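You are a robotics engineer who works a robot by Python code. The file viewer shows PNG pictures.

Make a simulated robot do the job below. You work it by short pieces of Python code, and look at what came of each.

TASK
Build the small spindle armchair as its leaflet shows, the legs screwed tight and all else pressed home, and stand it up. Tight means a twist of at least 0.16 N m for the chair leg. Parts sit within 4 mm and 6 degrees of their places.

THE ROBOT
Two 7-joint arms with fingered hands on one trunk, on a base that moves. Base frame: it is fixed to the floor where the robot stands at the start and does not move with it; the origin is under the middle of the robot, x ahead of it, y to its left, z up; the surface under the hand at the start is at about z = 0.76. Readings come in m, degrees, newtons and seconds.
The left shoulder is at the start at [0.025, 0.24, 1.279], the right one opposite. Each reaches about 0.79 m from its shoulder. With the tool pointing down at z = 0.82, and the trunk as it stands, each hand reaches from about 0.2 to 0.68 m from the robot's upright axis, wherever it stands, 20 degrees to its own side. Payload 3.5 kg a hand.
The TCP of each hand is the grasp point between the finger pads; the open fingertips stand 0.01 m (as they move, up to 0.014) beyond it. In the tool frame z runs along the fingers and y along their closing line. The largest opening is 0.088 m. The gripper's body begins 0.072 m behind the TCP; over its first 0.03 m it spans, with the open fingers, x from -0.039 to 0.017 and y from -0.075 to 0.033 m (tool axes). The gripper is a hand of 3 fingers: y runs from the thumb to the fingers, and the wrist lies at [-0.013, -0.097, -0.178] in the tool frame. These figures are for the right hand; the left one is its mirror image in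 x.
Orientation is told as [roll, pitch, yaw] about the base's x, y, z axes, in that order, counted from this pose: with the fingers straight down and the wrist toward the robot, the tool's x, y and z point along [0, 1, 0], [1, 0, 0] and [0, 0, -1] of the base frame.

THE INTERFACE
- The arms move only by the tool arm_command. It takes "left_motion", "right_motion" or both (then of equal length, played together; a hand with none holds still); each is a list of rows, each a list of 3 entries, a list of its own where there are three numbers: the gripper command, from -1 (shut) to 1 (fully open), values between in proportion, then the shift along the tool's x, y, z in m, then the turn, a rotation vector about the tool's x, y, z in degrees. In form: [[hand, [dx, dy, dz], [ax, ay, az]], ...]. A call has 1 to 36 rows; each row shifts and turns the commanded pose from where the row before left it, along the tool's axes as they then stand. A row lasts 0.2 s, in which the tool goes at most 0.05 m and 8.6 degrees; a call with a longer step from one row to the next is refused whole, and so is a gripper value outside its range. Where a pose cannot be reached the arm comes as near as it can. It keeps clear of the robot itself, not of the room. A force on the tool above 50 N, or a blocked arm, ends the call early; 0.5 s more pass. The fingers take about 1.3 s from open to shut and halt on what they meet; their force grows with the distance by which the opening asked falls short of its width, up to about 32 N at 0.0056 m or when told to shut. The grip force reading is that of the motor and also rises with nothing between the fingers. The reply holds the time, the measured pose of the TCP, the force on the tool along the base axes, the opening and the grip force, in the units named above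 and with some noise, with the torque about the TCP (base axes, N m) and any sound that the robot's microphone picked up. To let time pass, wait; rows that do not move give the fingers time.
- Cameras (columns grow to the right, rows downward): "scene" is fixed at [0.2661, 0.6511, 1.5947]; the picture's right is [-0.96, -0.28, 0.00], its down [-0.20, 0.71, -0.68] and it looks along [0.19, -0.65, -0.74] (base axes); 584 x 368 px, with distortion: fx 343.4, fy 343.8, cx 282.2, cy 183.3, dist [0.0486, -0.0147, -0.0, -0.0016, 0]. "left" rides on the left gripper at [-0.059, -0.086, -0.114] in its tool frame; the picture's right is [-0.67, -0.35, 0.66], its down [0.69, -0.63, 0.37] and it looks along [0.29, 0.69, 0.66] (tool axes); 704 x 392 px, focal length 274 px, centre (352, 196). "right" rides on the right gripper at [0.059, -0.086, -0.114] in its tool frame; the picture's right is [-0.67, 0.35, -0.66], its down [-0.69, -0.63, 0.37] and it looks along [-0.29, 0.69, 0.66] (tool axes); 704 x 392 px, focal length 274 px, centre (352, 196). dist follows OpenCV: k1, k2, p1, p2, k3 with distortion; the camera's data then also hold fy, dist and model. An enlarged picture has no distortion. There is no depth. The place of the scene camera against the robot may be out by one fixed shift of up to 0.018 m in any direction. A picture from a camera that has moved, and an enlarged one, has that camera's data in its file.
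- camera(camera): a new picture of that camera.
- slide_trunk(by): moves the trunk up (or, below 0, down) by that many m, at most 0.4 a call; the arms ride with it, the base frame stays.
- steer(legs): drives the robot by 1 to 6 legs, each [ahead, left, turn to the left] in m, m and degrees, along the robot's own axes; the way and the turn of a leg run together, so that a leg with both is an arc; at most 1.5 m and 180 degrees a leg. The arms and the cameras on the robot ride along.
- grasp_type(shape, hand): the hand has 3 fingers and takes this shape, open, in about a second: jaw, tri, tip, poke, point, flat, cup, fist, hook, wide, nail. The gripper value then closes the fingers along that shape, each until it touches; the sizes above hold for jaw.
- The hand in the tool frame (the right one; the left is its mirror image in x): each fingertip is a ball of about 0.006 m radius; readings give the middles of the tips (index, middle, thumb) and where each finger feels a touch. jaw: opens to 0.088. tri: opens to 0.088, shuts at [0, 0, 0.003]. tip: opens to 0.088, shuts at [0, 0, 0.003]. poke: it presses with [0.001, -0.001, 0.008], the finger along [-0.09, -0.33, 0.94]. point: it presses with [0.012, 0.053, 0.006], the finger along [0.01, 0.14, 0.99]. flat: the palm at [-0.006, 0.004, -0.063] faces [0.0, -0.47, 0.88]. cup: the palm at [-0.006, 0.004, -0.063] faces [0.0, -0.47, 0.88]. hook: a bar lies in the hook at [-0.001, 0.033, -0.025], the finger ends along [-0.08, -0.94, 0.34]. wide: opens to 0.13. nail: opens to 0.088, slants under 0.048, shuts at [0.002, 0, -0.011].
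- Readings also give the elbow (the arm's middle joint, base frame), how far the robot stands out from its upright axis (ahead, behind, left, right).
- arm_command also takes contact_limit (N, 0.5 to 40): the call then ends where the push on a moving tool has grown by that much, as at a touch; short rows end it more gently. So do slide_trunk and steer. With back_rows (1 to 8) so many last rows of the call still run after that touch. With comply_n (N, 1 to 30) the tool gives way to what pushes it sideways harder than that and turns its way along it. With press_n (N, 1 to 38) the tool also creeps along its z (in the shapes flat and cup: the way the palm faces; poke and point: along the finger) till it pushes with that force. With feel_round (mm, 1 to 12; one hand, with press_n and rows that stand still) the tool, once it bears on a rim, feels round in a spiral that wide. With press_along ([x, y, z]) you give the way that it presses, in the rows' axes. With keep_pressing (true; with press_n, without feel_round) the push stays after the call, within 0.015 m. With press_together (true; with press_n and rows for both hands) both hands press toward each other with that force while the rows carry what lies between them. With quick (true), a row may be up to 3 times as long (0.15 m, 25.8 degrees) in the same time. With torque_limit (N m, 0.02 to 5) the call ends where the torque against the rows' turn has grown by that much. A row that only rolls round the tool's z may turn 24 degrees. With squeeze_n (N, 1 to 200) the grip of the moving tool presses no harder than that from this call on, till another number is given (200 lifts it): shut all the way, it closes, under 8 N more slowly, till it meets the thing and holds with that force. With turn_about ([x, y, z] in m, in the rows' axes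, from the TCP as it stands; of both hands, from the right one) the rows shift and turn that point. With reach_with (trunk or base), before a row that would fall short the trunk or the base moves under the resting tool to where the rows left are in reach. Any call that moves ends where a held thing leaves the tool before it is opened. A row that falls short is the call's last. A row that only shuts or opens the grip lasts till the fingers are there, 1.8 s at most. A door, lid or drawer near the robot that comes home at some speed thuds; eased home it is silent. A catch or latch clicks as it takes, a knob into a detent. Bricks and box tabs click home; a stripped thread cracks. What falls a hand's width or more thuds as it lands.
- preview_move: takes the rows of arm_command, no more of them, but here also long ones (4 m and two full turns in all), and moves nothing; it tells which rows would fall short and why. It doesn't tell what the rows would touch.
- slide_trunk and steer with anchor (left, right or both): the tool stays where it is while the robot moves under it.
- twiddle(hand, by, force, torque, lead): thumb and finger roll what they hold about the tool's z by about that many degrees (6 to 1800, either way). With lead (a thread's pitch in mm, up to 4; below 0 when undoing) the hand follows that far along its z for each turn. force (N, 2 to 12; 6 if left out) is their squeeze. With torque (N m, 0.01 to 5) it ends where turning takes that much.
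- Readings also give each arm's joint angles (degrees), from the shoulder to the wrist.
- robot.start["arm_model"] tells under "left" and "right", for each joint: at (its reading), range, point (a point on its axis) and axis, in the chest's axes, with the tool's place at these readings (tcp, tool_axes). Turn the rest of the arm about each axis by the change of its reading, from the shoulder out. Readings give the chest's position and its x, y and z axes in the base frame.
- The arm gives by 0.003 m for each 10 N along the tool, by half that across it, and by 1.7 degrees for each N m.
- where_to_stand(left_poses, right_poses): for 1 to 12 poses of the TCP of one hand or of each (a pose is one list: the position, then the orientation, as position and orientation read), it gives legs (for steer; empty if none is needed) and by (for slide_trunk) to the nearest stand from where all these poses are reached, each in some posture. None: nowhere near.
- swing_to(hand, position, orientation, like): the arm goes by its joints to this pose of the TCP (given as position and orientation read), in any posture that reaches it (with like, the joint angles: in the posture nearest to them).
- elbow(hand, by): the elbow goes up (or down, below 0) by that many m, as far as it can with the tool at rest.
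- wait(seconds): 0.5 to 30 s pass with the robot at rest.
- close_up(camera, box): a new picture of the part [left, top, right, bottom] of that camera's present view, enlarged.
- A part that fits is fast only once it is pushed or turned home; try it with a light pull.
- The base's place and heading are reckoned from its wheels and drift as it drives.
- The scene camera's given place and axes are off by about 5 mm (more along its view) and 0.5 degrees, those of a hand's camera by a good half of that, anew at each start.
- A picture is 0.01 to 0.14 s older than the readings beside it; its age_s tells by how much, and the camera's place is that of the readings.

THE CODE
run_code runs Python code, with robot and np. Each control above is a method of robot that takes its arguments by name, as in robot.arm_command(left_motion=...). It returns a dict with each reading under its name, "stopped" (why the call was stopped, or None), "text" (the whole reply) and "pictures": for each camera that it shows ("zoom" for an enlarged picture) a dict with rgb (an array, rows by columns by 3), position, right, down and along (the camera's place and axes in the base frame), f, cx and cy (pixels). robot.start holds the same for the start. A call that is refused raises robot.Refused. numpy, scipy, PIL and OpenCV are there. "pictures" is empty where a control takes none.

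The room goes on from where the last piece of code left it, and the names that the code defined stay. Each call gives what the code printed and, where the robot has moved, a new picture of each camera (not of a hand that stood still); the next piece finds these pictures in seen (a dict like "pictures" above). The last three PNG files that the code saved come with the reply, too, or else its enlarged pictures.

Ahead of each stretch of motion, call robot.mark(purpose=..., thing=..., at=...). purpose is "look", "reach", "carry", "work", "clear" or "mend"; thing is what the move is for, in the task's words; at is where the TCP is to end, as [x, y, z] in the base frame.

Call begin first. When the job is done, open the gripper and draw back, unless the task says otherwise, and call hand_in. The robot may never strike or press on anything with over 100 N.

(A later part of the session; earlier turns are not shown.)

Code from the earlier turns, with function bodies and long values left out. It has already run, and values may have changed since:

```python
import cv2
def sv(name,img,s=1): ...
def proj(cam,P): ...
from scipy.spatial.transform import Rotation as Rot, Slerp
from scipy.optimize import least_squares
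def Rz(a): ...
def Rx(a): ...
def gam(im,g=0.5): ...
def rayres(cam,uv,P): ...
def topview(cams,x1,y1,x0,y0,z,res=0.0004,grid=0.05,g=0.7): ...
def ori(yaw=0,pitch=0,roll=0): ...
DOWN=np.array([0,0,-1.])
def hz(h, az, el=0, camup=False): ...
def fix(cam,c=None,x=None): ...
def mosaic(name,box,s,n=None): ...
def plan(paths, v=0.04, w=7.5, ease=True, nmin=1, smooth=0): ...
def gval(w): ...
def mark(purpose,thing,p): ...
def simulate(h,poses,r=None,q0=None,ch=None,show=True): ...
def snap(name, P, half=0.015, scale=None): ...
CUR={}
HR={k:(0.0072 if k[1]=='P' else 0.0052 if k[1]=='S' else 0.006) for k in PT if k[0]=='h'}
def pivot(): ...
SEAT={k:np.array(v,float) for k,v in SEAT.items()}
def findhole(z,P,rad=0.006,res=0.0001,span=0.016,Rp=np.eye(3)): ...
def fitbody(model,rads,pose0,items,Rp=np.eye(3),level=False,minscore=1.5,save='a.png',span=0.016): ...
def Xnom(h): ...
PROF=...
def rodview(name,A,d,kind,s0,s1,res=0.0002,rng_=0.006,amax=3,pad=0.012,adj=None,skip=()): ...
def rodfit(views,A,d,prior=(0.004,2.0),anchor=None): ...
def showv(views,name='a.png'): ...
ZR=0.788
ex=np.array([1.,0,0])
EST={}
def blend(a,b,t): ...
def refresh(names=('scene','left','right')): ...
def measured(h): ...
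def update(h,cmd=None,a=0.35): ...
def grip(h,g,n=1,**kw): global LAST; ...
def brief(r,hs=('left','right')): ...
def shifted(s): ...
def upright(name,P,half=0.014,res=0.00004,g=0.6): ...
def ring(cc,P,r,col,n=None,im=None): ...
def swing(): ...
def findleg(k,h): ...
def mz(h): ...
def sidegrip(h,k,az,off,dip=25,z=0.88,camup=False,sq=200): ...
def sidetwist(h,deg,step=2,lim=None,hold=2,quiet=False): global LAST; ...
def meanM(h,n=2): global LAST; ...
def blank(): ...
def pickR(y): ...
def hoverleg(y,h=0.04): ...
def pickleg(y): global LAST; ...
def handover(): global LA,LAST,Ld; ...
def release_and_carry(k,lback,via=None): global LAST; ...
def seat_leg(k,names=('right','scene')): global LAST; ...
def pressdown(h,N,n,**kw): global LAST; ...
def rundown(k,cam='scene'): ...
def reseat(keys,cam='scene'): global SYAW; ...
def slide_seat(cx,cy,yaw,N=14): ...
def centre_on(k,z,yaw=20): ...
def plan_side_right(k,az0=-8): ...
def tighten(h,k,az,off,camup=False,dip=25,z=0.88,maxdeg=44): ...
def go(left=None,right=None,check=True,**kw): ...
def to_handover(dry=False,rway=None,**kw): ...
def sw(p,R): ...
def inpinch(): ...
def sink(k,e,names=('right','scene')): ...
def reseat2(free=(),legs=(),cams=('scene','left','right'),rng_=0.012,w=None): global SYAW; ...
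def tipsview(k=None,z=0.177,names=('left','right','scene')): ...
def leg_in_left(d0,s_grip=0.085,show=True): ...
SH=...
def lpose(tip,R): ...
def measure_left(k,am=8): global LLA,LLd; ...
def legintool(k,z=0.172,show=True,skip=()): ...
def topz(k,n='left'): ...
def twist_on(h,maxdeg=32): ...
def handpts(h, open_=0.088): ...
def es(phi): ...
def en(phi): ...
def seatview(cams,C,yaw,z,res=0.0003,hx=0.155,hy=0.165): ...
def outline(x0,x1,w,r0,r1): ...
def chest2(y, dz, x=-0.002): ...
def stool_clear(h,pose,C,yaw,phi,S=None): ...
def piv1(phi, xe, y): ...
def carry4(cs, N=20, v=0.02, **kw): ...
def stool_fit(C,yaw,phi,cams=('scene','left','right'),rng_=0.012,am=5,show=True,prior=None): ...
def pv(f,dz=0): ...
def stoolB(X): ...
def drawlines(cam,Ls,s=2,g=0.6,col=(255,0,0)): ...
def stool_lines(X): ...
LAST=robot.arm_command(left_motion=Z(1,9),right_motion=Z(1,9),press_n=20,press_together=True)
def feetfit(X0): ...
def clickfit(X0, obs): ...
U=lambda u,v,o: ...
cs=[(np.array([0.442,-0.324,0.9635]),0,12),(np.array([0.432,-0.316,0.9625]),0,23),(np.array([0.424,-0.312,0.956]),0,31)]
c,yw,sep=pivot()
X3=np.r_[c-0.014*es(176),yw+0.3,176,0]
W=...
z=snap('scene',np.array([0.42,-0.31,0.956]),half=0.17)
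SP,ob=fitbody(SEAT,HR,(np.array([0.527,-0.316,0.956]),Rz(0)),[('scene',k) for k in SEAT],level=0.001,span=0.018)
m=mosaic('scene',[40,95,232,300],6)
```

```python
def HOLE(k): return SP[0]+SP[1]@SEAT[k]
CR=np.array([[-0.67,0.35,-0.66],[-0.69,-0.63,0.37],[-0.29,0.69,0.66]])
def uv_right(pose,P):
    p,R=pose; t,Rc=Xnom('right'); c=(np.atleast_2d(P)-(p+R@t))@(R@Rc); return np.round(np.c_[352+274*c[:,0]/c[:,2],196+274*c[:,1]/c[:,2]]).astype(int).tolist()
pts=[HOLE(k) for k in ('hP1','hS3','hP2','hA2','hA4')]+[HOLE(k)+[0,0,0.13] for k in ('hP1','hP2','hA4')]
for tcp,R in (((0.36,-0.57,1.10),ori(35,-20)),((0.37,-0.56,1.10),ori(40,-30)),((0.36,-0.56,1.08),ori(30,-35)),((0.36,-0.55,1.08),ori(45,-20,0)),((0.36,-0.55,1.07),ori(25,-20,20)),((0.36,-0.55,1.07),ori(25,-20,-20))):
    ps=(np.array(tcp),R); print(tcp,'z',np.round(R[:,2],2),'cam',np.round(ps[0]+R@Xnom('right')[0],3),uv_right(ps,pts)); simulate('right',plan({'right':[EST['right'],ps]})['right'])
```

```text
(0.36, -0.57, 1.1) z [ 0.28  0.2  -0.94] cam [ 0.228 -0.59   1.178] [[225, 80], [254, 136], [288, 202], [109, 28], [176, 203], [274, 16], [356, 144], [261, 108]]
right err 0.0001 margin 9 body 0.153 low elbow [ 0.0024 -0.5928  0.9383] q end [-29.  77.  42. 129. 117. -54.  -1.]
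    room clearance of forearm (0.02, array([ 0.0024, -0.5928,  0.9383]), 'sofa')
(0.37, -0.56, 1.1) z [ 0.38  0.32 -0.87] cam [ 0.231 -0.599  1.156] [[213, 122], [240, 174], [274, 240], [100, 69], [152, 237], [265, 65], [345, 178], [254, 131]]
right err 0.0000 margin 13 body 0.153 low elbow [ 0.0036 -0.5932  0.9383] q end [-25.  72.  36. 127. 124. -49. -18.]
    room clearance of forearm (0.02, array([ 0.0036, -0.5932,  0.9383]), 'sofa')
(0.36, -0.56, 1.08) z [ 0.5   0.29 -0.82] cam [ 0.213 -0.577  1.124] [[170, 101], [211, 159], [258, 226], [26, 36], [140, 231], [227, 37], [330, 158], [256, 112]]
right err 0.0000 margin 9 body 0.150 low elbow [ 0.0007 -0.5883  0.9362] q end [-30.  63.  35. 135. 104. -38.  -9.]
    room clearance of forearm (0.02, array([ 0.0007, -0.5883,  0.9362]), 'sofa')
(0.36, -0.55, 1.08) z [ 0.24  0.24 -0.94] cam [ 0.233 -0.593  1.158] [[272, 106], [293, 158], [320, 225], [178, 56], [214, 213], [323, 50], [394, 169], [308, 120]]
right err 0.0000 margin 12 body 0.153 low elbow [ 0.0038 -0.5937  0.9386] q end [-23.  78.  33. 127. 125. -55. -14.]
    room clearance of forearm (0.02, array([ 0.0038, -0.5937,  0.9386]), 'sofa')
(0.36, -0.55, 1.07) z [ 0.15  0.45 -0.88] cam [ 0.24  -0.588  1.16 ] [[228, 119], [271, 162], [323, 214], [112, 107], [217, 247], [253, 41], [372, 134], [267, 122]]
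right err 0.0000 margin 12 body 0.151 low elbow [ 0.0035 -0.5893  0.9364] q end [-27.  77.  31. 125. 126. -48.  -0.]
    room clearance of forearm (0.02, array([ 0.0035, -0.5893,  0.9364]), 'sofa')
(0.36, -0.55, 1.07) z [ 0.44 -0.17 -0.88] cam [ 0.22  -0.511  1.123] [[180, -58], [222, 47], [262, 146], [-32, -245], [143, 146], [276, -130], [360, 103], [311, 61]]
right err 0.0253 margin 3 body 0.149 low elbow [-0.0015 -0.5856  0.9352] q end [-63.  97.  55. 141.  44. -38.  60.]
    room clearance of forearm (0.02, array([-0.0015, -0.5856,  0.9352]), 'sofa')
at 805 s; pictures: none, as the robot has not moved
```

```python
PARK=(np.array([0.38,-0.56,1.10]),ori(38,-30))
SPY=[0.045,0.078,0.1115,0.1445,0.178]; SGX=0.432; print(ZR)
def rpick(tilt): return Rx(-tilt)@ori(-90)
R=rpick(5); print('finger side y_tool',R[:,1])
hv=(np.array([SGX,SPY[0],ZR])-R[:,2]*0.035,R)
p,Rl=EST['left']; a=(p+[0,0.04,0.01],Rl); m=blend(a,hv,0.55); m[0][2]=0.95
pr,Rr=EST['right']; L=[a,m,hv]; Rw_=[(pr+[0,-0.03,0.02],Rr),blend((pr+[0,-0.03,0.02],Rr),PARK,0.55),PARK]
pl=go(left=L,right=Rw_,dry=True,smooth=1)
Xs=np.array([SP[0][0]-0.118,SP[0][1],SP[0][2]-0.0125,0,180,0])
for h in pl: print(h,[stool_clear(h,ps,Xs[:3],0,180) for ps in pl[h]])
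q,_=simulate('left',pl['left'],show=False)
for k,az in (('hS5',-45),('hS1',-45),('hP2',20),('hP2',10),('hP1',-45),('hA3',-45),('hA4',-45),('hA1',-30),('hA2',-30)):
    Ri=hz('left',az); t=(HOLE(k)+[0,0,0.14 if k[1]!='A' else 0.12],Ri); up=(hv[0]+[0,0,0.05],R); m=blend(up,t,0.55); m[0][2]=1.10
    print(k,az,end=' '); simulate('left',plan({'left':[hv,up,m,(t[0]+[0,0,0.02],Ri),t,(t[0]-[0,0,0.02],Ri)]})['left'],q0=q)
```

```text
0.788
finger side y_tool [ 0.     -0.9962  0.0872]
left err 0.0002 margin 18 body 0.138 low elbow [0.1023 0.2104 0.9794] q end [  82.   62. -124.   83.  -13.   44.   46.]
    room clearance of forearm (0.147, array([0.4447, 0.1601, 0.9916]), 'table')
right err 0.0000 margin 14 body 0.151 low elbow [ 0.0099 -0.5897  0.936 ] q end [-26.  75.  35. 127. 122. -44. -16.]
    room clearance of forearm (0.019, array([ 0.0099, -0.5897,  0.936 ]), 'sofa')
13 rows; ['every row is in reach', 'left fingertips at the last pose, as now bent (base frame): [[0.419, -0.076, 0.822], [0.433, -0.08, 0.822], [0.44, 0.02, 0.815]]', 'right fingertips at the last pose, as now bent (base frame): [[0.315, -0.595, 1.119], [0.323, -0.606, 1.119], [0.241, -0.64, 1.071]]']
left [(64, 105), (85, 126), (84, 125), (73, 124), (69, 127), (71, 131), (80, 136), (95, 145), (112, 159), (129, 174), (151, 188), (171, 200), (184, 209)]
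right [(28, 68), (45, 86), (60, 102), (74, 116), (89, 130), (104, 141), (115, 150), (126, 159), (137, 169), (148, 179), (159, 190), (165, 200), (168, 203)]
hS5 -45 left err 0.0001 margin 20 body 0.119 low elbow [0.326  0.0397 1.0947] q end [ 68.  20. -62.  77. -36.  20.  -0.]
    room clearance of forearm (0.17, array([0.4447, 0.1601, 1.0149]), 'table')
hS1 -45 left err 0.0000 margin 20 body 0.171 low elbow [0.2944 0.1683 1.1187] q end [ 62.  45. -63.  92. -17.  29. -17.]
    room clearance of forearm (0.169, array([0.4447, 0.1601, 1.0143]), 'table')
hP2 20 left err 0.0001 margin 3 body -0.037 low elbow [0.273  0.2239 1.2368] q end [ 125.  -20. -127.   61.   57.  -78.   72.]
    room clearance of forearm (0.17, array([0.4447, 0.1601, 1.0154]), 'table')
hP2 10 left err 0.0001 margin 7 body -0.007 low elbow [0.273  0.2239 1.2368] q end [ 128.  -16. -130.   71.   44.  -73.   81.]
    room clearance of forearm (0.17, array([0.4447, 0.1601, 1.0154]), 'table')
hP1 -45 left err 0.0000 margin 20 body 0.184 low elbow [0.2796 0.1987 1.1348] q end [ 62.  52. -65.  94. -11.  35. -24.]
    room clearance of forearm (0.169, array([0.4447, 0.1601, 1.0143]), 'table')
hA3 -45 left err 0.0002 margin 20 body 0.110 low elbow [0.3182 0.0231 1.0772] q end [ 66.  16. -68.  87. -52.   3.  22.]
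    room clearance of forearm (0.17, array([0.4447, 0.1601, 1.0155]), 'table')
hA4 -45 left err 0.0001 margin 13 body 0.115 low elbow [0.3452 0.0217 1.1481] q end [ 81.  20. -90. 103. -45. -28.  45.]
    room clearance of forearm (0.17, array([0.4447, 0.1601, 1.0155]), 'table')
hA1 -30 left err 0.0001 margin 13 body 0.192 low elbow [0.2272 0.2294 1.0883] q end [ 46.  55. -59. 121. -45.  -4.  20.]
    room clearance of forearm (0.17, array([0.4447, 0.1601, 1.0149]), 'table')
hA2 -30 left err 0.0056 margin 3 body 0.137 low elbow [0.2731 0.2239 1.2364] q end [ 109.   45. -140.  136.  -43.  -82.   83.]
    room clearance of forearm (0.17, array([0.4447, 0.1601, 1.0149]), 'table')
at 807 s; pictures: scene
```

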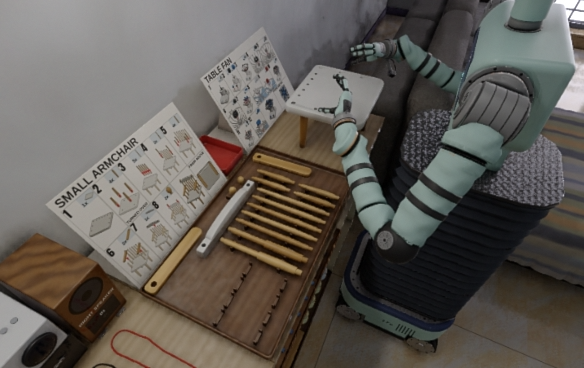

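```python
mark('reach','long spindle',[SGX,SPY[0],ZR])
go(left=L,right=Rw_,gl=lambda t:1 if t<0.15 else gval(0.021),gr=gval(0.02),smooth=1); print(LAST['left_fingertips'])
refresh()
A=np.array([0.2955,SPY[0],ZR]); vs=[rodview('left',A,ex,'spindle',0.003,0.12),rodview('scene',A,ex,'spindle',0.003,0.24,skip=[(0.1,0.17)])]; showv(vs,'a.png')
for v in vs: print(v['name'],v['n'],v['a'],v['score'])
sv('b.png',drawlines(snap('left',np.array([SGX,SPY[0],ZR+0.01]),half=0.05),[np.array([A,A+0.2425*ex])],s=2))
SP2,ob=fitbody(SEAT,HR,SP,[(n,k) for n in ('scene','right') for k in SEAT],level=0.001,save='c.png')
```

```text
t 811.5 stopped: None | trunk [-0.284, 0.17]
  left T [0.431  0.0461 0.8208] rpy [  0.   -4.9 -89.7] F [-0.2  0.5 -0.4] M [ 0.02 -0.02 -0.04] w 0.0215 grip 0.0 q [81, 63, -123, 84, -15, 43, 48]
  right T [ 0.3801 -0.5626  1.0953] rpy [  0.4 -30.2  38. ] F [-0.4 -0.9 -0.2] M [-0.02 -0.01 -0.01] w 0.0183 grip 0.0 q [-25, 74, 34, 126, 122, -45, -17]
   off target left [-1.4 -2.9 -1.7] mm [ 0.1 -0.   0.3] elbow [0.2716 0.2212 1.2158]
   off target right [ 0.8 -2.5 -3.3] mm [0.4 0.  0.1] elbow [-0.0231 -0.7524  1.1498]
[[-0.0049, 0.016, 0.0024], [0.0097, 0.0172, 0.0033], [-0.0004, -0.0171, 0.0014]]
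left [ 0.      0.8367 -0.5477] 0.0025355949650770365 7.518321514129639
scene [ 0.      0.7927 -0.6096] 0.0001750650709994893 4.826631546020508
fit shift [-1.2  3.4  2.2] turn [-0.   -0.02  0.11] res mm {'scenehP1': 0.3, 'scenehA1': 0.4, 'scenehA3': 0.4, 'scenehA4': 0.7, 'scenehS1': 0.3, 'scenehS2': 0.2, 'scenehS3': 0.2, 'scenehS4': 0.1, 'scenehS5': 0.1, 'righthP1': 0.2, 'righthP2': 0.3, 'righthA1': 0.4, 'righthA2': 0.3, 'righthA3': 0.3, 'righthA4': 0.2, 'righthS1': 0.1, 'righthS2': 0.1, 'righthS3': 0.1, 'righthS4': 0.1, 'righthS5': 0.2}
at 812 s; pictures: scene, right, left, a.png, b.png, c.png
```

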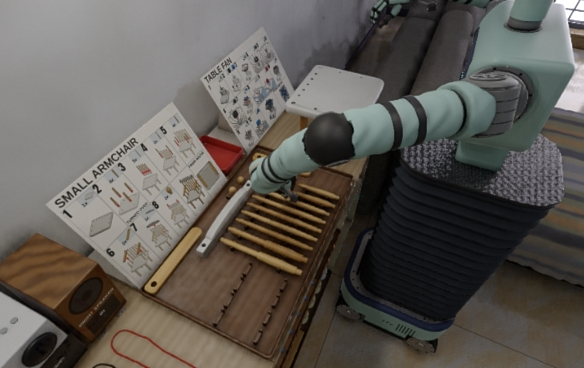

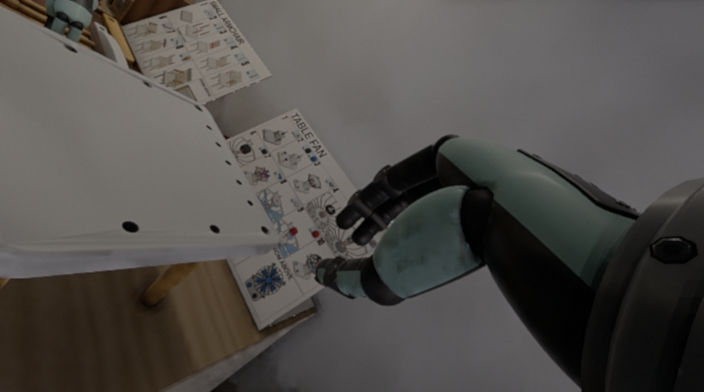

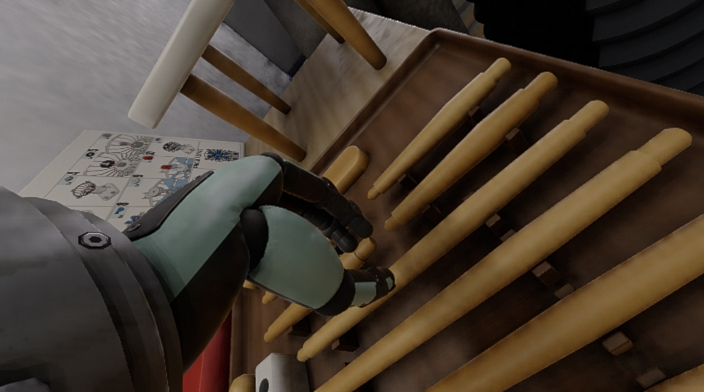

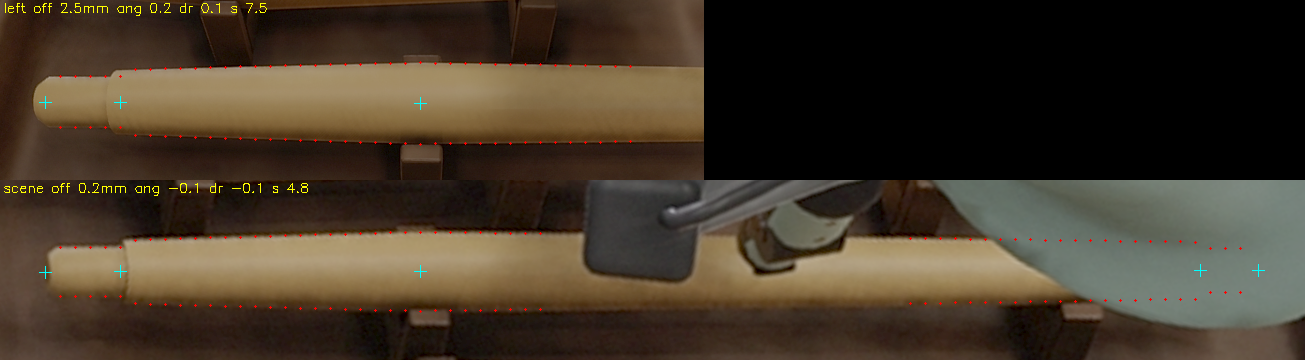

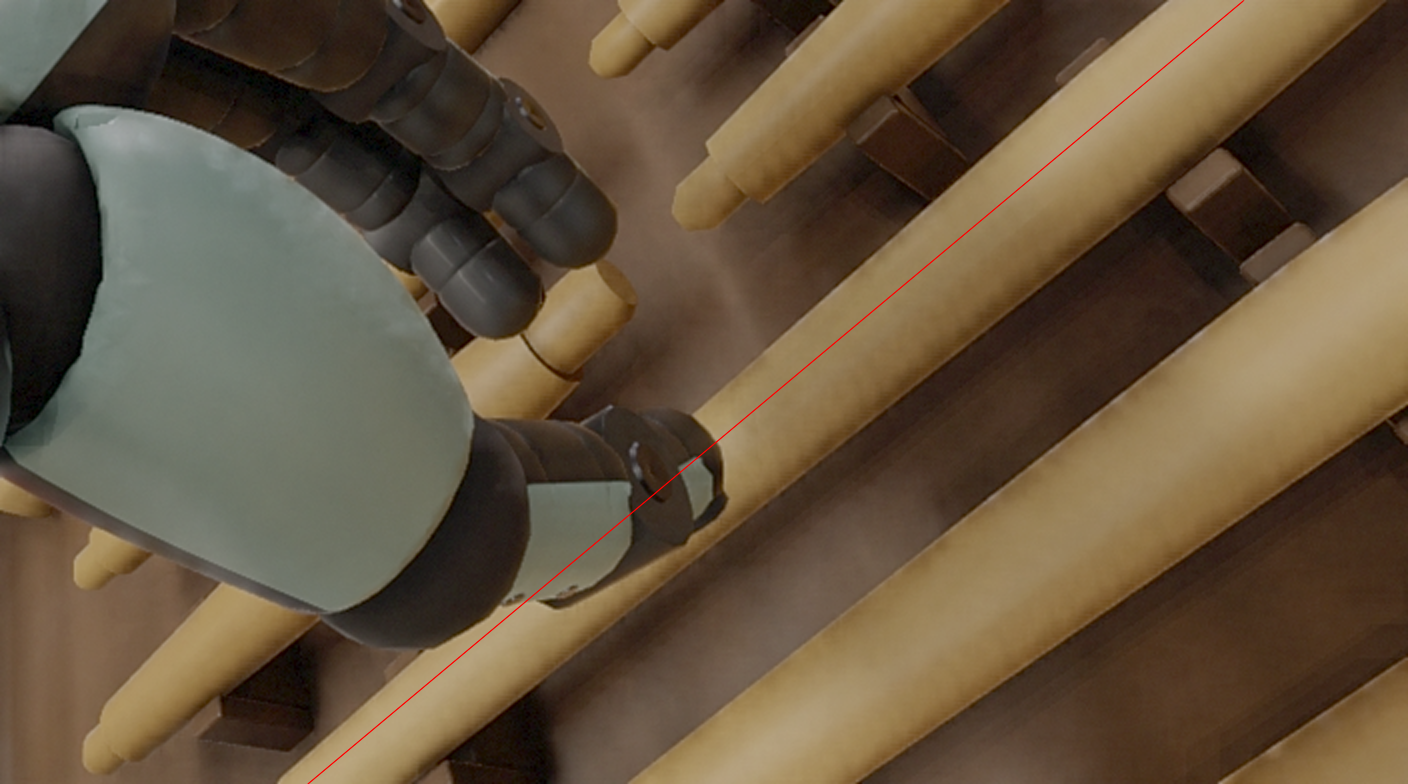

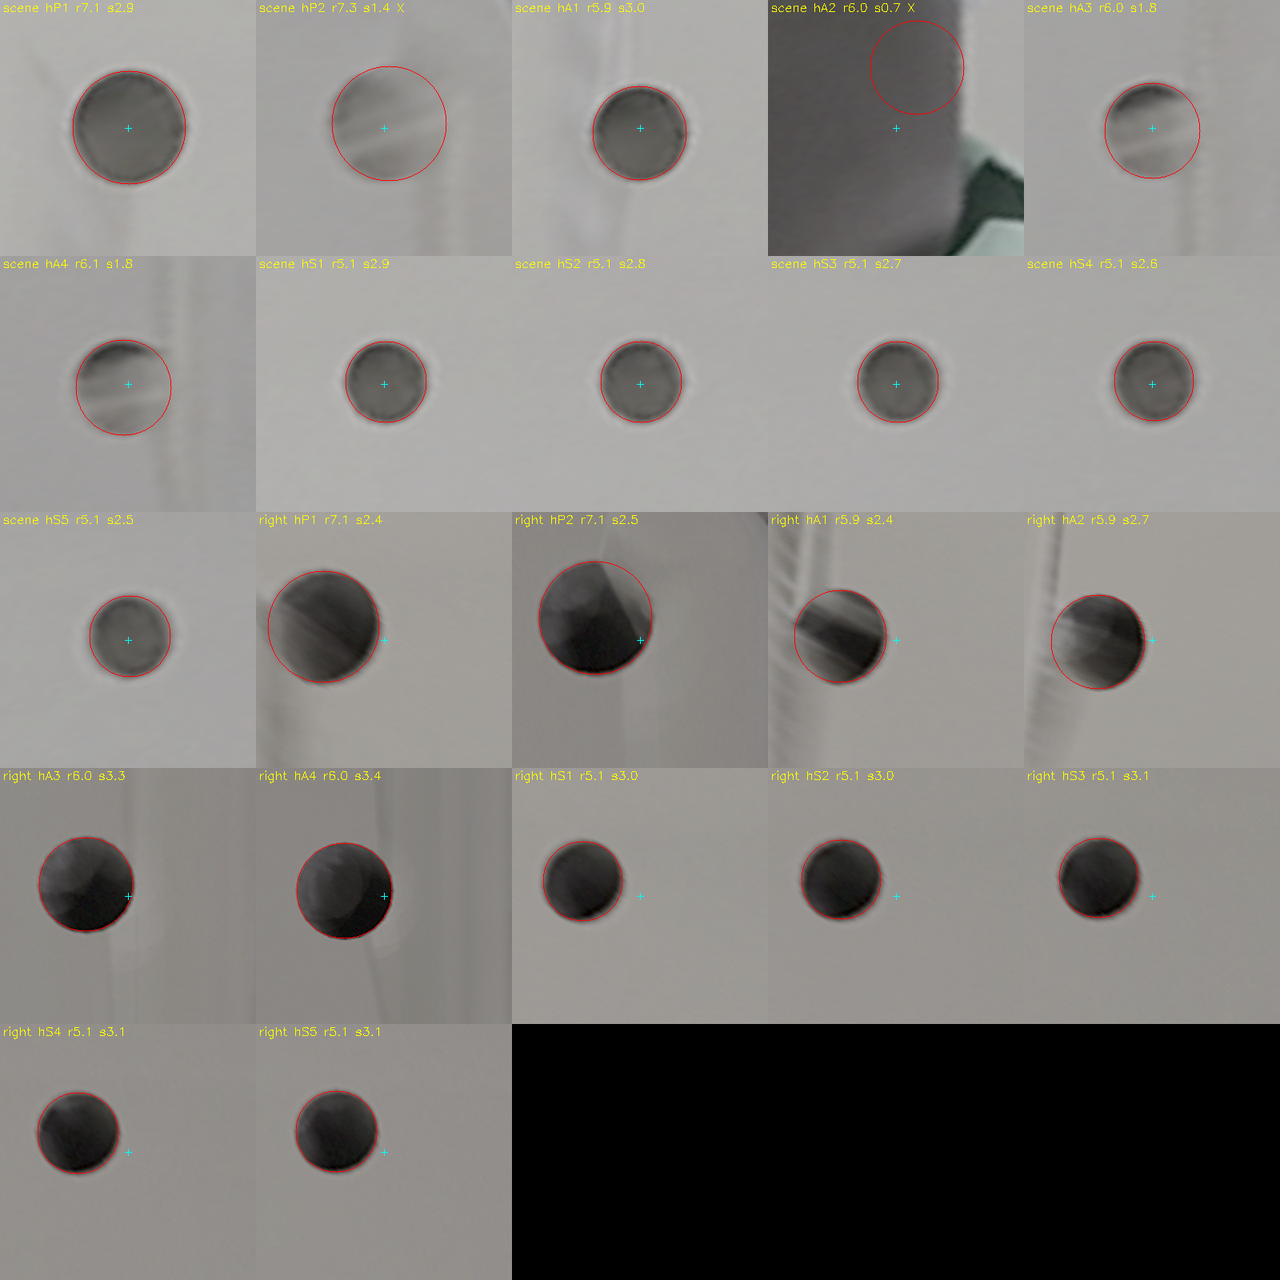

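```python
for h in ('left','right'): EST[h]=measured(h)
refresh(); p,R=EST['left']; print(p)
z=snap('left',p+[0,0,-0.003],half=0.035); c=fix(z); im=cv2.resize(gam(z['rgb'],0.5),None,fx=2,fy=2,interpolation=cv2.INTER_CUBIC)
for t in ([-0.005,0.0165,0.003],[0.0092,0.0168,0.003],[0,-0.0172,0.002]):
    P=p+R@np.array(t); u=(proj(c,P)[0]+0.5)*2-0.5; cv2.circle(im,(int(u[0]),int(u[1])),int(0.006*c['f']*2/np.linalg.norm(P-c['position'])),(255,0,0),1)
sv('b.png',im)
obs=[]
for y,kind,x0 in [(y,'spindle',0.2955) for y in SPY[:3]]+[(0.010,'short',0.291),(-0.027,'short',0.291)]:
    A=np.array([x0,y,ZR]); vs=[rodview(n,A,ex,kind,0.003,0.09,amax=1) for n in ('left','scene')]
    if all(vs): print(y,[(v['name'],np.round(v['n'][1:],2),round(v['a']*1000,1),round(v['score'],1)) for v in vs])
```

```text
[0.4306 0.0452 0.8212]
0.045 [('left', array([ 0.84, -0.54]), np.float64(1.4), np.float64(7.3)), ('scene', array([ 0.79, -0.61]), np.float64(0.4), np.float64(6.6))]
0.078 [('left', array([ 0.92, -0.39]), np.float64(1.4), np.float64(8.3)), ('scene', array([ 0.81, -0.59]), np.float64(0.5), np.float64(7.1))]
0.1115 [('left', array([ 0.98, -0.19]), np.float64(0.9), np.float64(5.7)), ('scene', array([ 0.82, -0.57]), np.float64(-0.0), np.float64(6.7))]
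0.01 [('left', array([ 0.75, -0.66]), np.float64(0.9), np.float64(7.3)), ('scene', array([ 0.78, -0.63]), np.float64(0.3), np.float64(7.0))]
-0.027 [('left', array([ 0.66, -0.75]), np.float64(0.9), np.float64(5.3)), ('scene', array([ 0.76, -0.65]), np.float64(0.4), np.float64(5.8))]
at 812 s; pictures: b.png
```

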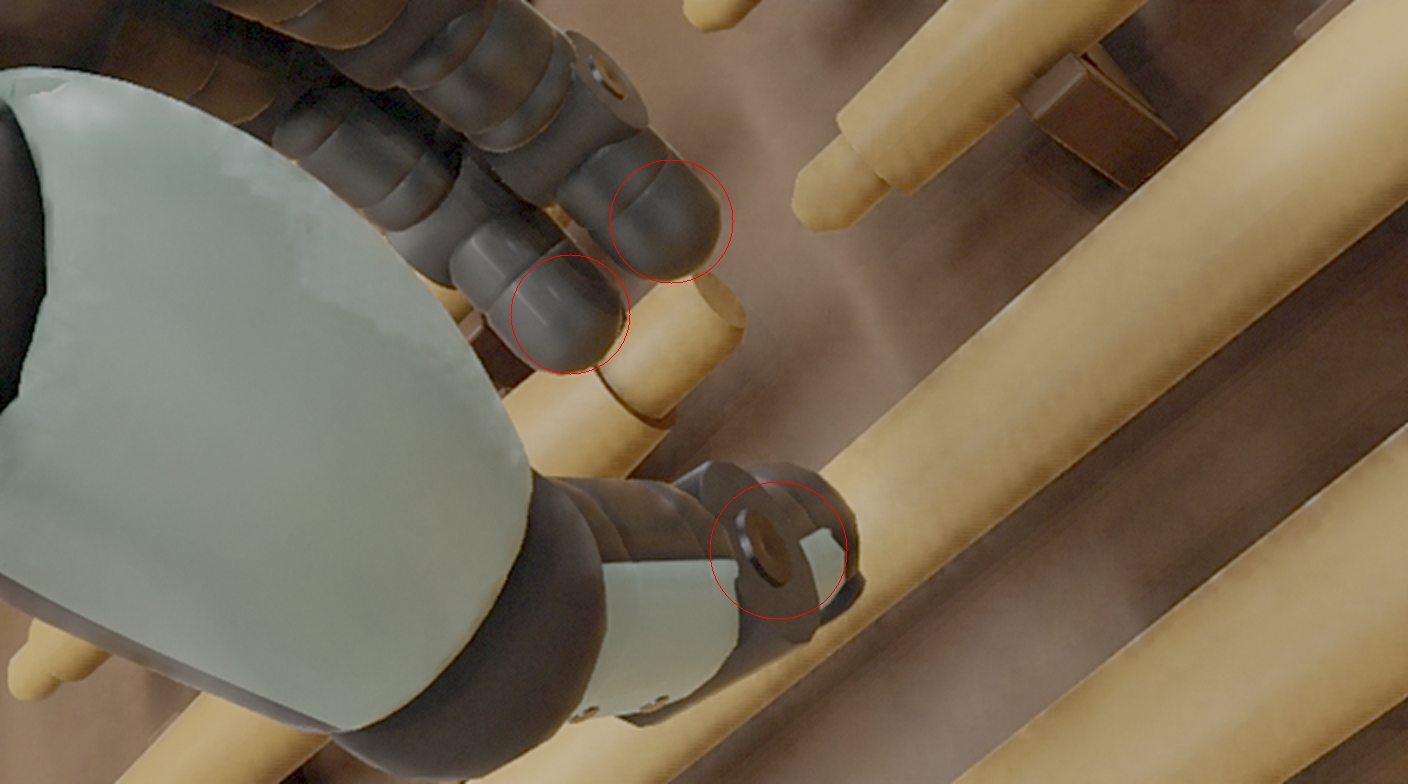

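```python
def goL(**kw):
    r=go(**kw)
    if not kw.get('dry'):
        for h in ('left','right'):
            if kw.get(h) is not None: EST[h]=measured(h); refresh((h,))
    return r
def pickrod(y,kind,x0,s,tilt,sq=14,dz=0.002,bias=0.0,check=True):
    global LAST,ROD
    refresh(('left',)); A=np.array([x0,y,ZR]); v=rodview('left',A,ex,kind,0.003,min(s-0.03,0.1),amax=1.2,rng_=0.005); showv([v])
    off=v['a']+v['b']*(s-v['sm'])*0.5; dy=off/v['n'][1]; print('rod dy mm',round(dy*1000,1),'dr',round(v['dr']*1000,2),'score',round(v['score'],1),'ang',round(np.degrees(v['b']),1))
    assert abs(dy)<0.005 and v['score']>4
    R=rpick(tilt); t=np.array([x0+s,y+dy,ZR])-R[:,2]*dz-R[:,1]*bias
    go(left=[(t-R[:,2]*0.02,R)],v=0.014,quiet=True)
    go(left=[(t,R)],v=0.012,contact_limit=3.5); assert not LAST['stopped']
    grip('left',-1,n=2,squeeze_n=sq); update('left')
    ROD=dict(kind=kind,A=np.array([-s,0,dz]),d=np.array([1.,0,0]))
    assert all(LAST['left_touch'])
pickrod(SPY[0],'spindle',0.2955,0.1365,5)
```

```text
rod dy mm 1.9 dr 0.01 score 7.5 ang 0.3
t 813.5 stopped: None | trunk [-0.284, 0.17]
  left T [0.4329 0.0473 0.7896] rpy [ -0.2  -5.  -89.9] F [-0.5  0.2  0.5] M [0.02 0.02 0.01] w 0.0215 grip 0.2 q [76, 59, -120, 78, -15, 45, 45]
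   off target left [0.8 0.1 0. ] mm [-0.   0.2  0.2] elbow [0.2775 0.2162 1.1897]
t 814.9 stopped: None | trunk [-0.284, 0.17]
  left T [0.4329 0.0472 0.7897] rpy [ -0.2  -5.  -89.6] F [0.4 0.7 0.7] mean [-0.02 -0.    0.06] M [ 0.01 -0.03  0.02] w 0.0097 grip 14.3 q [76, 59, -120, 78, -15, 44, 45]
     touch [[-0.0054, 0.0049, 0.0047], [0.0088, 0.0049, 0.003], [0.0005, -0.0091, 0.0016]]
     tips [[-0.005, 0.0086, 0.0032], [0.0095, 0.0094, 0.0025], [0.0003, -0.0131, 0.002]]
at 815 s; pictures: scene, left, a.png
```

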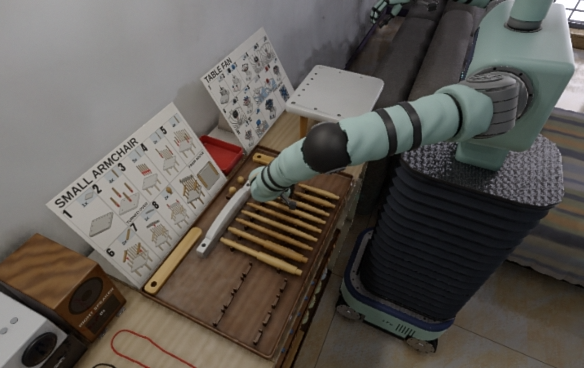

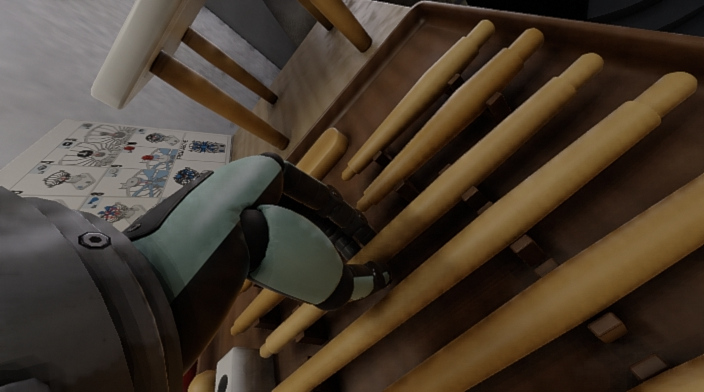

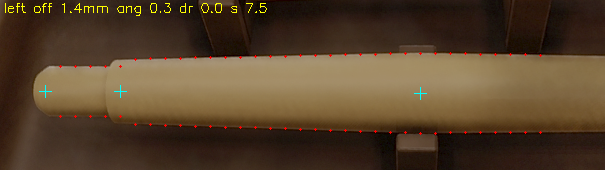

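```python
SP=SP2; STAND={}; LEN={k:PROF[k][-1,0] for k in PROF}; EXTRA=[]
def rodpts(pose,rod=None):
    rod=rod or ROD; p,R=pose; s=np.linspace(0,LEN[rod['kind']],14); return np.c_[p+(rod['A']+s[:,None]*rod['d'])@R.T,np.interp(s,*PROF[rod['kind']].T)]
def world_clear(S,skip=()):
    # S: spheres in T; clearance to seat, legs and standing rods
    P=(S[:,:3]-SP[0])@SP[1]; r=S[:,3]; out={}
    out['seat']=(np.linalg.norm(np.maximum(np.abs(P-[-0.108,0,-0.0125])-[0.131,0.144,0.0125],0),axis=1)-r).min()
    for k,kind in STAND.items():
        if k in skip: continue
        z=np.clip(P[:,2],0,LEN[kind]-0.015); out[k]=(np.sqrt((P[:,0]-SEAT[k][0])**2+(P[:,1]-SEAT[k][1])**2+(P[:,2]-z)**2)-r-np.interp(z+0.015,*PROF[kind].T)).min()
    for nm,c,hw in EXTRA:
        if nm not in skip: out[nm]=(np.linalg.norm(np.maximum(np.abs(P-c)-hw,0),axis=1)-r).min()
    k=min(out,key=out.get); return k,round(out[k]*1000)
def handS(h,pose,w):
    S=handpts(h,w); p,R=pose; S=np.r_[S,[[0,-w/2-0.007,0.002,0.007],[0,-w/2-0.013,-0.012,0.007]]]; return np.c_[p+S[:,:3]@R.T,S[:,3]]
def pathcheck(h,poses,w=0.014,rod=True,skip=()):
    a=[world_clear(handS(h,ps,w),skip) for ps in poses]; print(' hand',min(a,key=lambda x:x[1]),[x[1] for x in a])
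    if rod:
        a=[world_clear(rodpts(ps),skip) for ps in poses]; print(' rod ',min(a,key=lambda x:x[1]),[x[1] for x in a],'lowest',[round(float(rodpts(ps)[:,2].min()),3) for ps in poses[:8]])
def rodpose(P,R):
    w=np.cross(R@ROD['d'],[0,0,1.]); R2=Rot.from_rotvec(w).as_matrix()@R; return (np.asarray(P)-R2@ROD['A'],R2)
def carry_path(k,az,h=0.012):
    p,R=EST['left']; t=rodpose(HOLE(k)+[0,0,h],hz('left',az)); up=(p+[0,0,0.045],R); pre=(t[0]-0.05*t[1][:,2]+[0,0,0.025],t[1])
    m=blend(up,pre,0.55); m[0][2]=pre[0][2]-0.045; m[0][1]=max(m[0][1],-0.07); m2=blend(up,pre,0.85); m2[0][2]=pre[0][2]+0.005
    return [up,m,m2,pre,t]
ROD['A'][1]=-0.0015
L=carry_path('hS5',-45); pl=go(left=L,dry=True,smooth=1,quiet=True); pathcheck('left',pl['left'])
```

```text
left err 0.0000 margin 25 body 0.127 low elbow [0.3383 0.0521 1.1286] q end [ 74.  25. -67.  81. -22.  16.  -4.]
    room clearance of forearm (0.14, array([0.4459, 0.1577, 0.9853]), 'table')
19 rows; ['every row is in reach']
 hand ('seat', 49) [198, 182, 166, 152, 140, 133, 133, 138, 141, 137, 136, 143, 138, 121, 106, 86, 69, 58, 49]
 rod  ('seat', 7) [246, 225, 197, 174, 158, 150, 142, 132, 114, 84, 49, 27, 30, 35, 38, 35, 28, 17, 7] lowest [0.814, 0.841, 0.861, 0.88, 0.899, 0.919, 0.94, 0.962]
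at 815 s; pictures: scene
```

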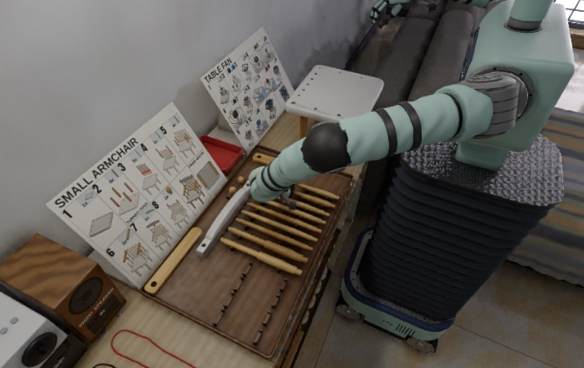

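```python
def anchor(n,k,nmax=4,span=0.012,debug=None):
    # shift of camera n that puts the free holes near k where the model has them
    c0=fix(CUR[n]); obs=[]
    for j in sorted(SEAT,key=lambda j:np.linalg.norm(SEAT[j]-SEAT[k])):
        if j in STAND: continue
        P=HOLE(j)-SH0.get(n,0); z=snap(n,P,half=span)
        if z is None: continue
        try: uv,Q,r_,sc,o=findhole(z,P,HR[j],span=span)
        except Exception: continue
        if sc>2.0 and abs(r_/HR[j]-1)<0.06:
            obs.append((j,fix(z),uv))
            if debug is not None: cv2.putText(o,f"{n} {j}",(3,14),0,0.5,(255,255,0),1); debug.append(o)
        if len(obs)>=nmax: break
    if not obs: return SH0.get(n,np.zeros(3)),[]
    def res(x): return np.r_[np.concatenate([rayres(c,uv,HOLE(j)-x)/(0.0003+0.003*np.linalg.norm(SEAT[j]-SEAT[k])) for j,c,uv in obs]),(x-SH0.get(n,0))/0.003]
    s=least_squares(res,np.zeros(3),x_scale=[.001]*3,loss='soft_l1'); return s.x,[j[1:] for j,_,_ in obs]
SH0={}
def measure_rod(k,am=4,cams=('left','right','scene'),show=True,keep=False):
    global SH
    refresh(cams); p,R=EST['left']; kind=ROD['kind']; A=p+R@ROD['A']; d=R@ROD['d']; sg=-ROD['A'][0]; msg=''
    for n in cams:
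        if keep and n!='left' and n in SH: continue
        SH[n],js=anchor(n,k); msg+=f" {n}:{np.round(SH[n]*1000,1)}{js}"
    A=A+SH['left']; s0=0.003 if A[2]>HOLE(k)[2]-0.002 else HOLE(k)[2]-A[2]+0.008
    vs=[]
    for n in cams:
        s1=sg-0.025 if n!='right' else min(LEN[kind]-0.015,0.2)
        v=rodview(n,A,d,kind,s0,s1,adj=shifted(SH[n]),amax=am,rng_=0.007,skip=[(sg-0.022,sg+0.025)] if n=='right' else ())
        if v: v['sig']={'left':0.0004,'right':0.0004,'scene':0.0007}[n]; vs.append(v)
    if show: showv(vs)
    ok=[v for v in vs if v['score']>3.2]; A2,d2=rodfit(ok,A,d,prior=(0.005,4))
    ROD['A'],ROD['d']=R.T@(A2-SH['left']-p),R.T@d2; e=A2-HOLE(k)
    print(msg); print('   tilt',np.round(np.degrees(d2[:2]),1),'end - hole mm',np.round(e*1000,1),'in hand',ROD['A'],ROD['d'],[(v['name'][0],round(float(v['score']),1),round(float(((A2-v['C'])@v['N'])*1000),1)) for v in vs])
    return e,d2,{v['name'] for v in ok}
def holeviews(k,cams=('left','right','scene'),half=0.016):
    ims=[]
    for n in cams:
        try: cc=upright(n,HOLE(k)+[0,0,0.008],half=half,res=half/250)
        except Exception: continue
        ring(cc,HOLE(k),HR[k],(255,0,0)); ims.append(cc['rgb'])
    sv('b.png',np.hstack(ims))
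mark('carry','long spindle',L[-1][0]); goL(left=L,smooth=1,hold=1); print(LAST['left_fingertips'])
e,d2,ok=measure_rod('hS5'); holeviews('hS5')
```

```text
t 820.0 stopped: None | trunk [-0.284, 0.17]
  left T [ 0.5232 -0.3964  1.1094] rpy [  90.     0.  -135.3] F [-0.1 -0.2 -0.1] M [-0.02 -0.02 -0.02] w 0.0077 grip 13.6 q [73, 25, -66, 82, -22, 16, -3]
     touch [[-0.0061, 0.0056, 0.0027], [0.0095, 0.0046, 0.0032], [0.0, -0.0091, 0.0023]]
   off target left [-4.2  0.7  2.4] mm [-0.  -0.1 -0.3] elbow [0.3372 0.0541 1.1292]
[[-0.0035, 0.0084, 0.0031], [0.0095, 0.0094, 0.0025], [0.0003, -0.0131, 0.002]]
 left:[ 0.8 -0.9  2. ]['S5'] right:[-0.7 -0.7  0.4]['S5', 'S4', 'P2', 'S3'] scene:[-0.2  0.1 -0.2]['S1', 'P1']
   tilt [-0.6  0.5] end - hole mm [-1.5 -1.8 16.4] in hand [-0.1365 -0.0017  0.0043] [ 0.9999  0.0017 -0.0125] [('l', 7.7, 0.0), ('r', 7.8, -0.0), ('s', 0.7, 4.9)]
at 820 s; pictures: scene, left, a.png, b.png
```

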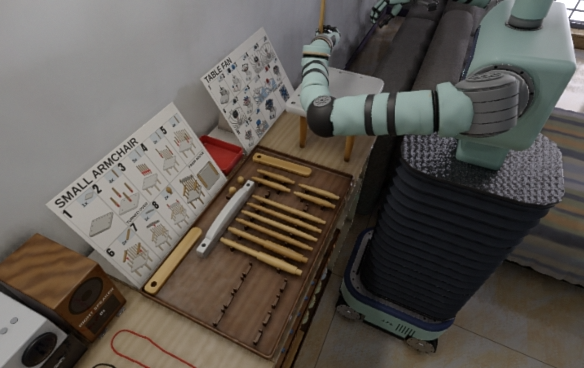

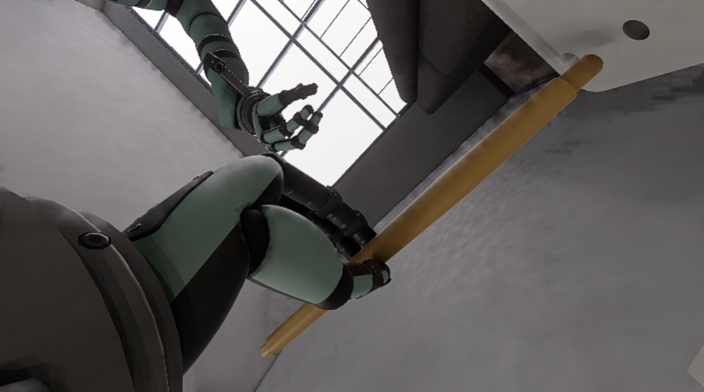

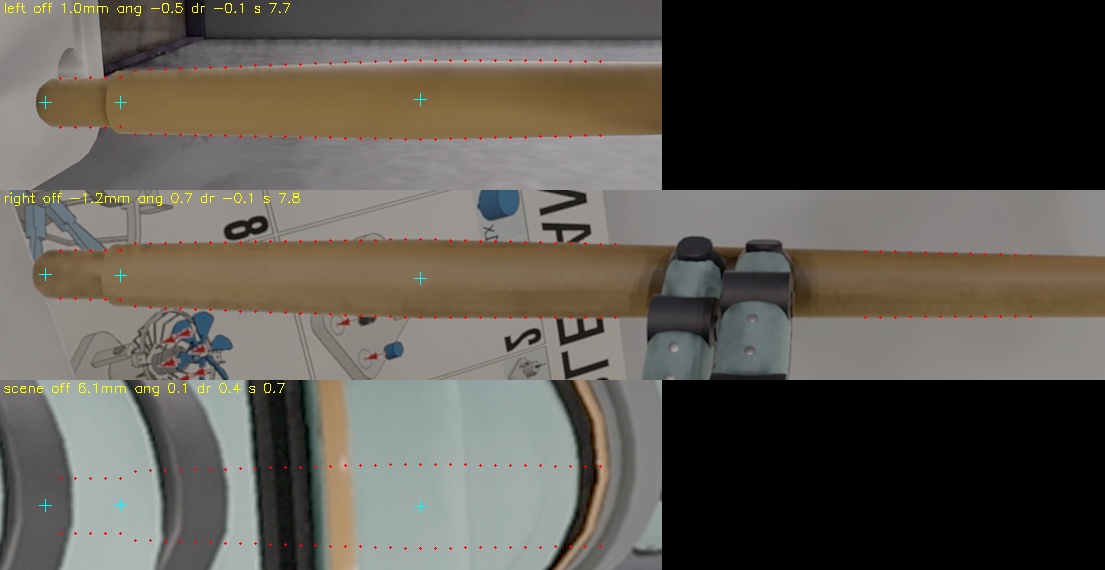

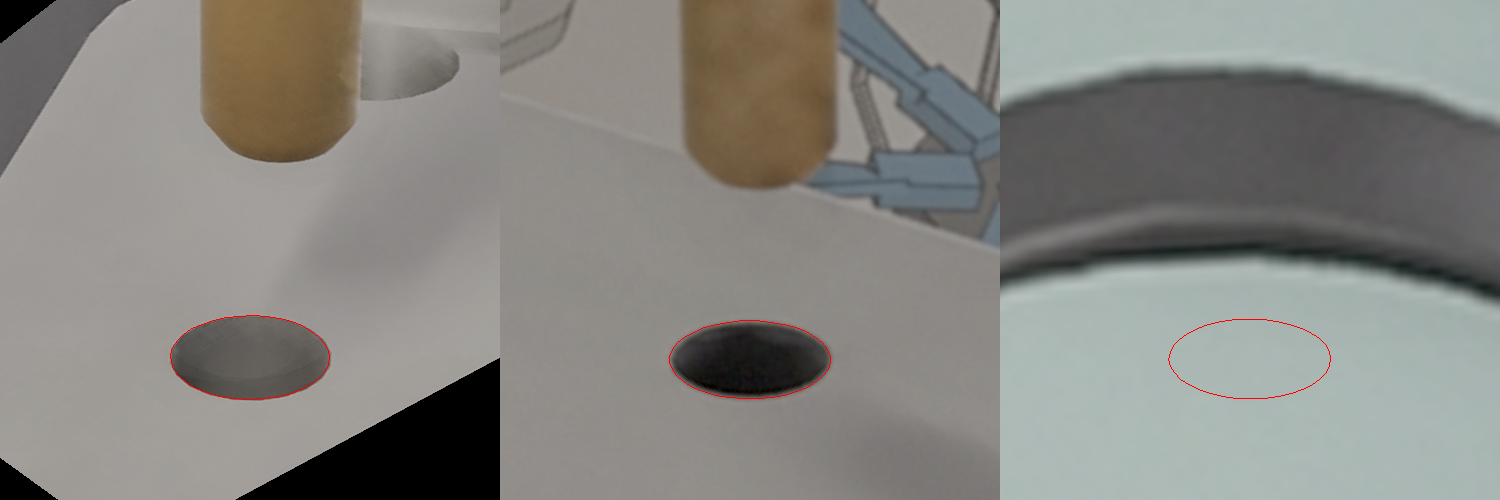

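```python
def align(k,h,**kw):
    t=rodpose(HOLE(k)-SH['left']+[0,0,h],EST['left'][1]); go(left=[t],v=0.008,w=2,hold=1,quiet=True); return measure_rod(k,am=2,**kw)
e,d2,ok=align('hS5',0.004,cams=('left','right'),keep=True); holeviews('hS5',('left','right'))
```

```text
left:[ 0.8 -0.7  1.8]['S5']
   tilt [-0.3  0. ] end - hole mm [ 1.  -0.1  3.2] in hand [-0.1365 -0.0018  0.0043] [ 0.9999  0.0014 -0.0131] [('l', 7.6, 0.0), ('r', 7.9, 0.0)]
at 821 s; pictures: scene, left, a.png, b.png
```

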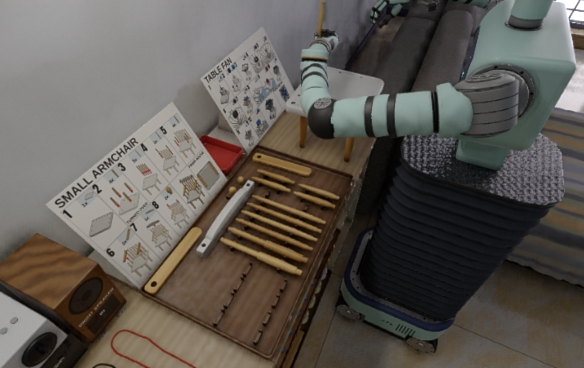

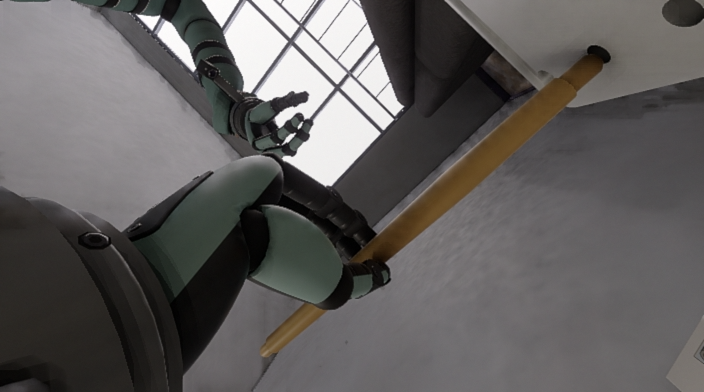

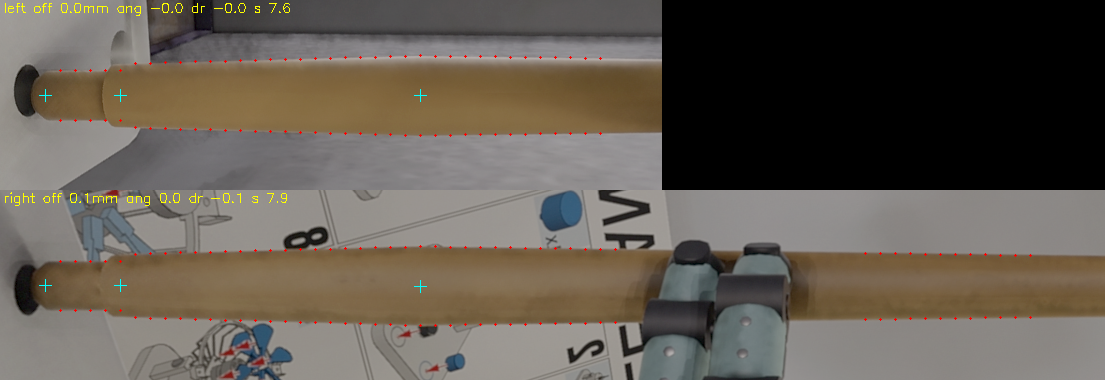

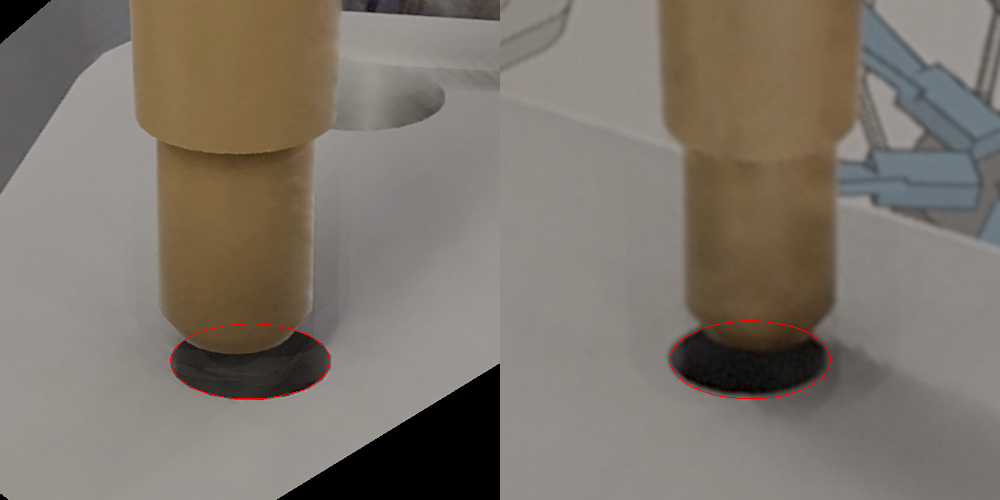

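```python
def push(N,n,lat=np.zeros(3),pre=0.0,**kw):
    p,R=EST['left']; go(left=[(p+lat+[0,0,-pre],R)],v=0.003,hold=n,press_n=N,press_along=[float(x) for x in R.T@DOWN],quiet=True,**kw); EST['left']=measured('left'); brief(LAST,['left'])
    print('     went mm',np.round((EST['left'][0]-p)*1000,1),'tips',LAST['left_fingertips'],[l for l in LAST['text'].split('\n') if l.split(':')[0] not in robot.start and not l.startswith(('left_','right_','left joints','stops'))])
mark('work','long spindle',EST['left'][0]+[0,0,-0.018]); push(6,8,lat=-e*[1,1,0],pre=0.002)
refresh(); holeviews('hS5',('left','right'))
```

```text
t 823.1 stopped: None | trunk [-0.284, 0.17]
  left T [ 0.5248 -0.3953  1.0809] rpy [  89.6    0.2 -135.1] F [0.1 0.1 3. ] mean [ 0.04 -0.1   0.15] M [-0.04 -0.02  0.01] w 0.0085 grip 14.4 q [70, 23, -66, 80, -24, 18, -7]
     touch [[-0.0059, 0.0053, 0.003], [0.0087, 0.0045, 0.0025], [-0.0004, -0.0089, 0.003]]
     went mm [ -1.4   0.9 -15.9] tips [[-0.0053, 0.0082, 0.0039], [0.0095, 0.0094, 0.0025], [0.0008, -0.0126, 0.0024]] []
at 823 s; pictures: scene, left, b.png
```

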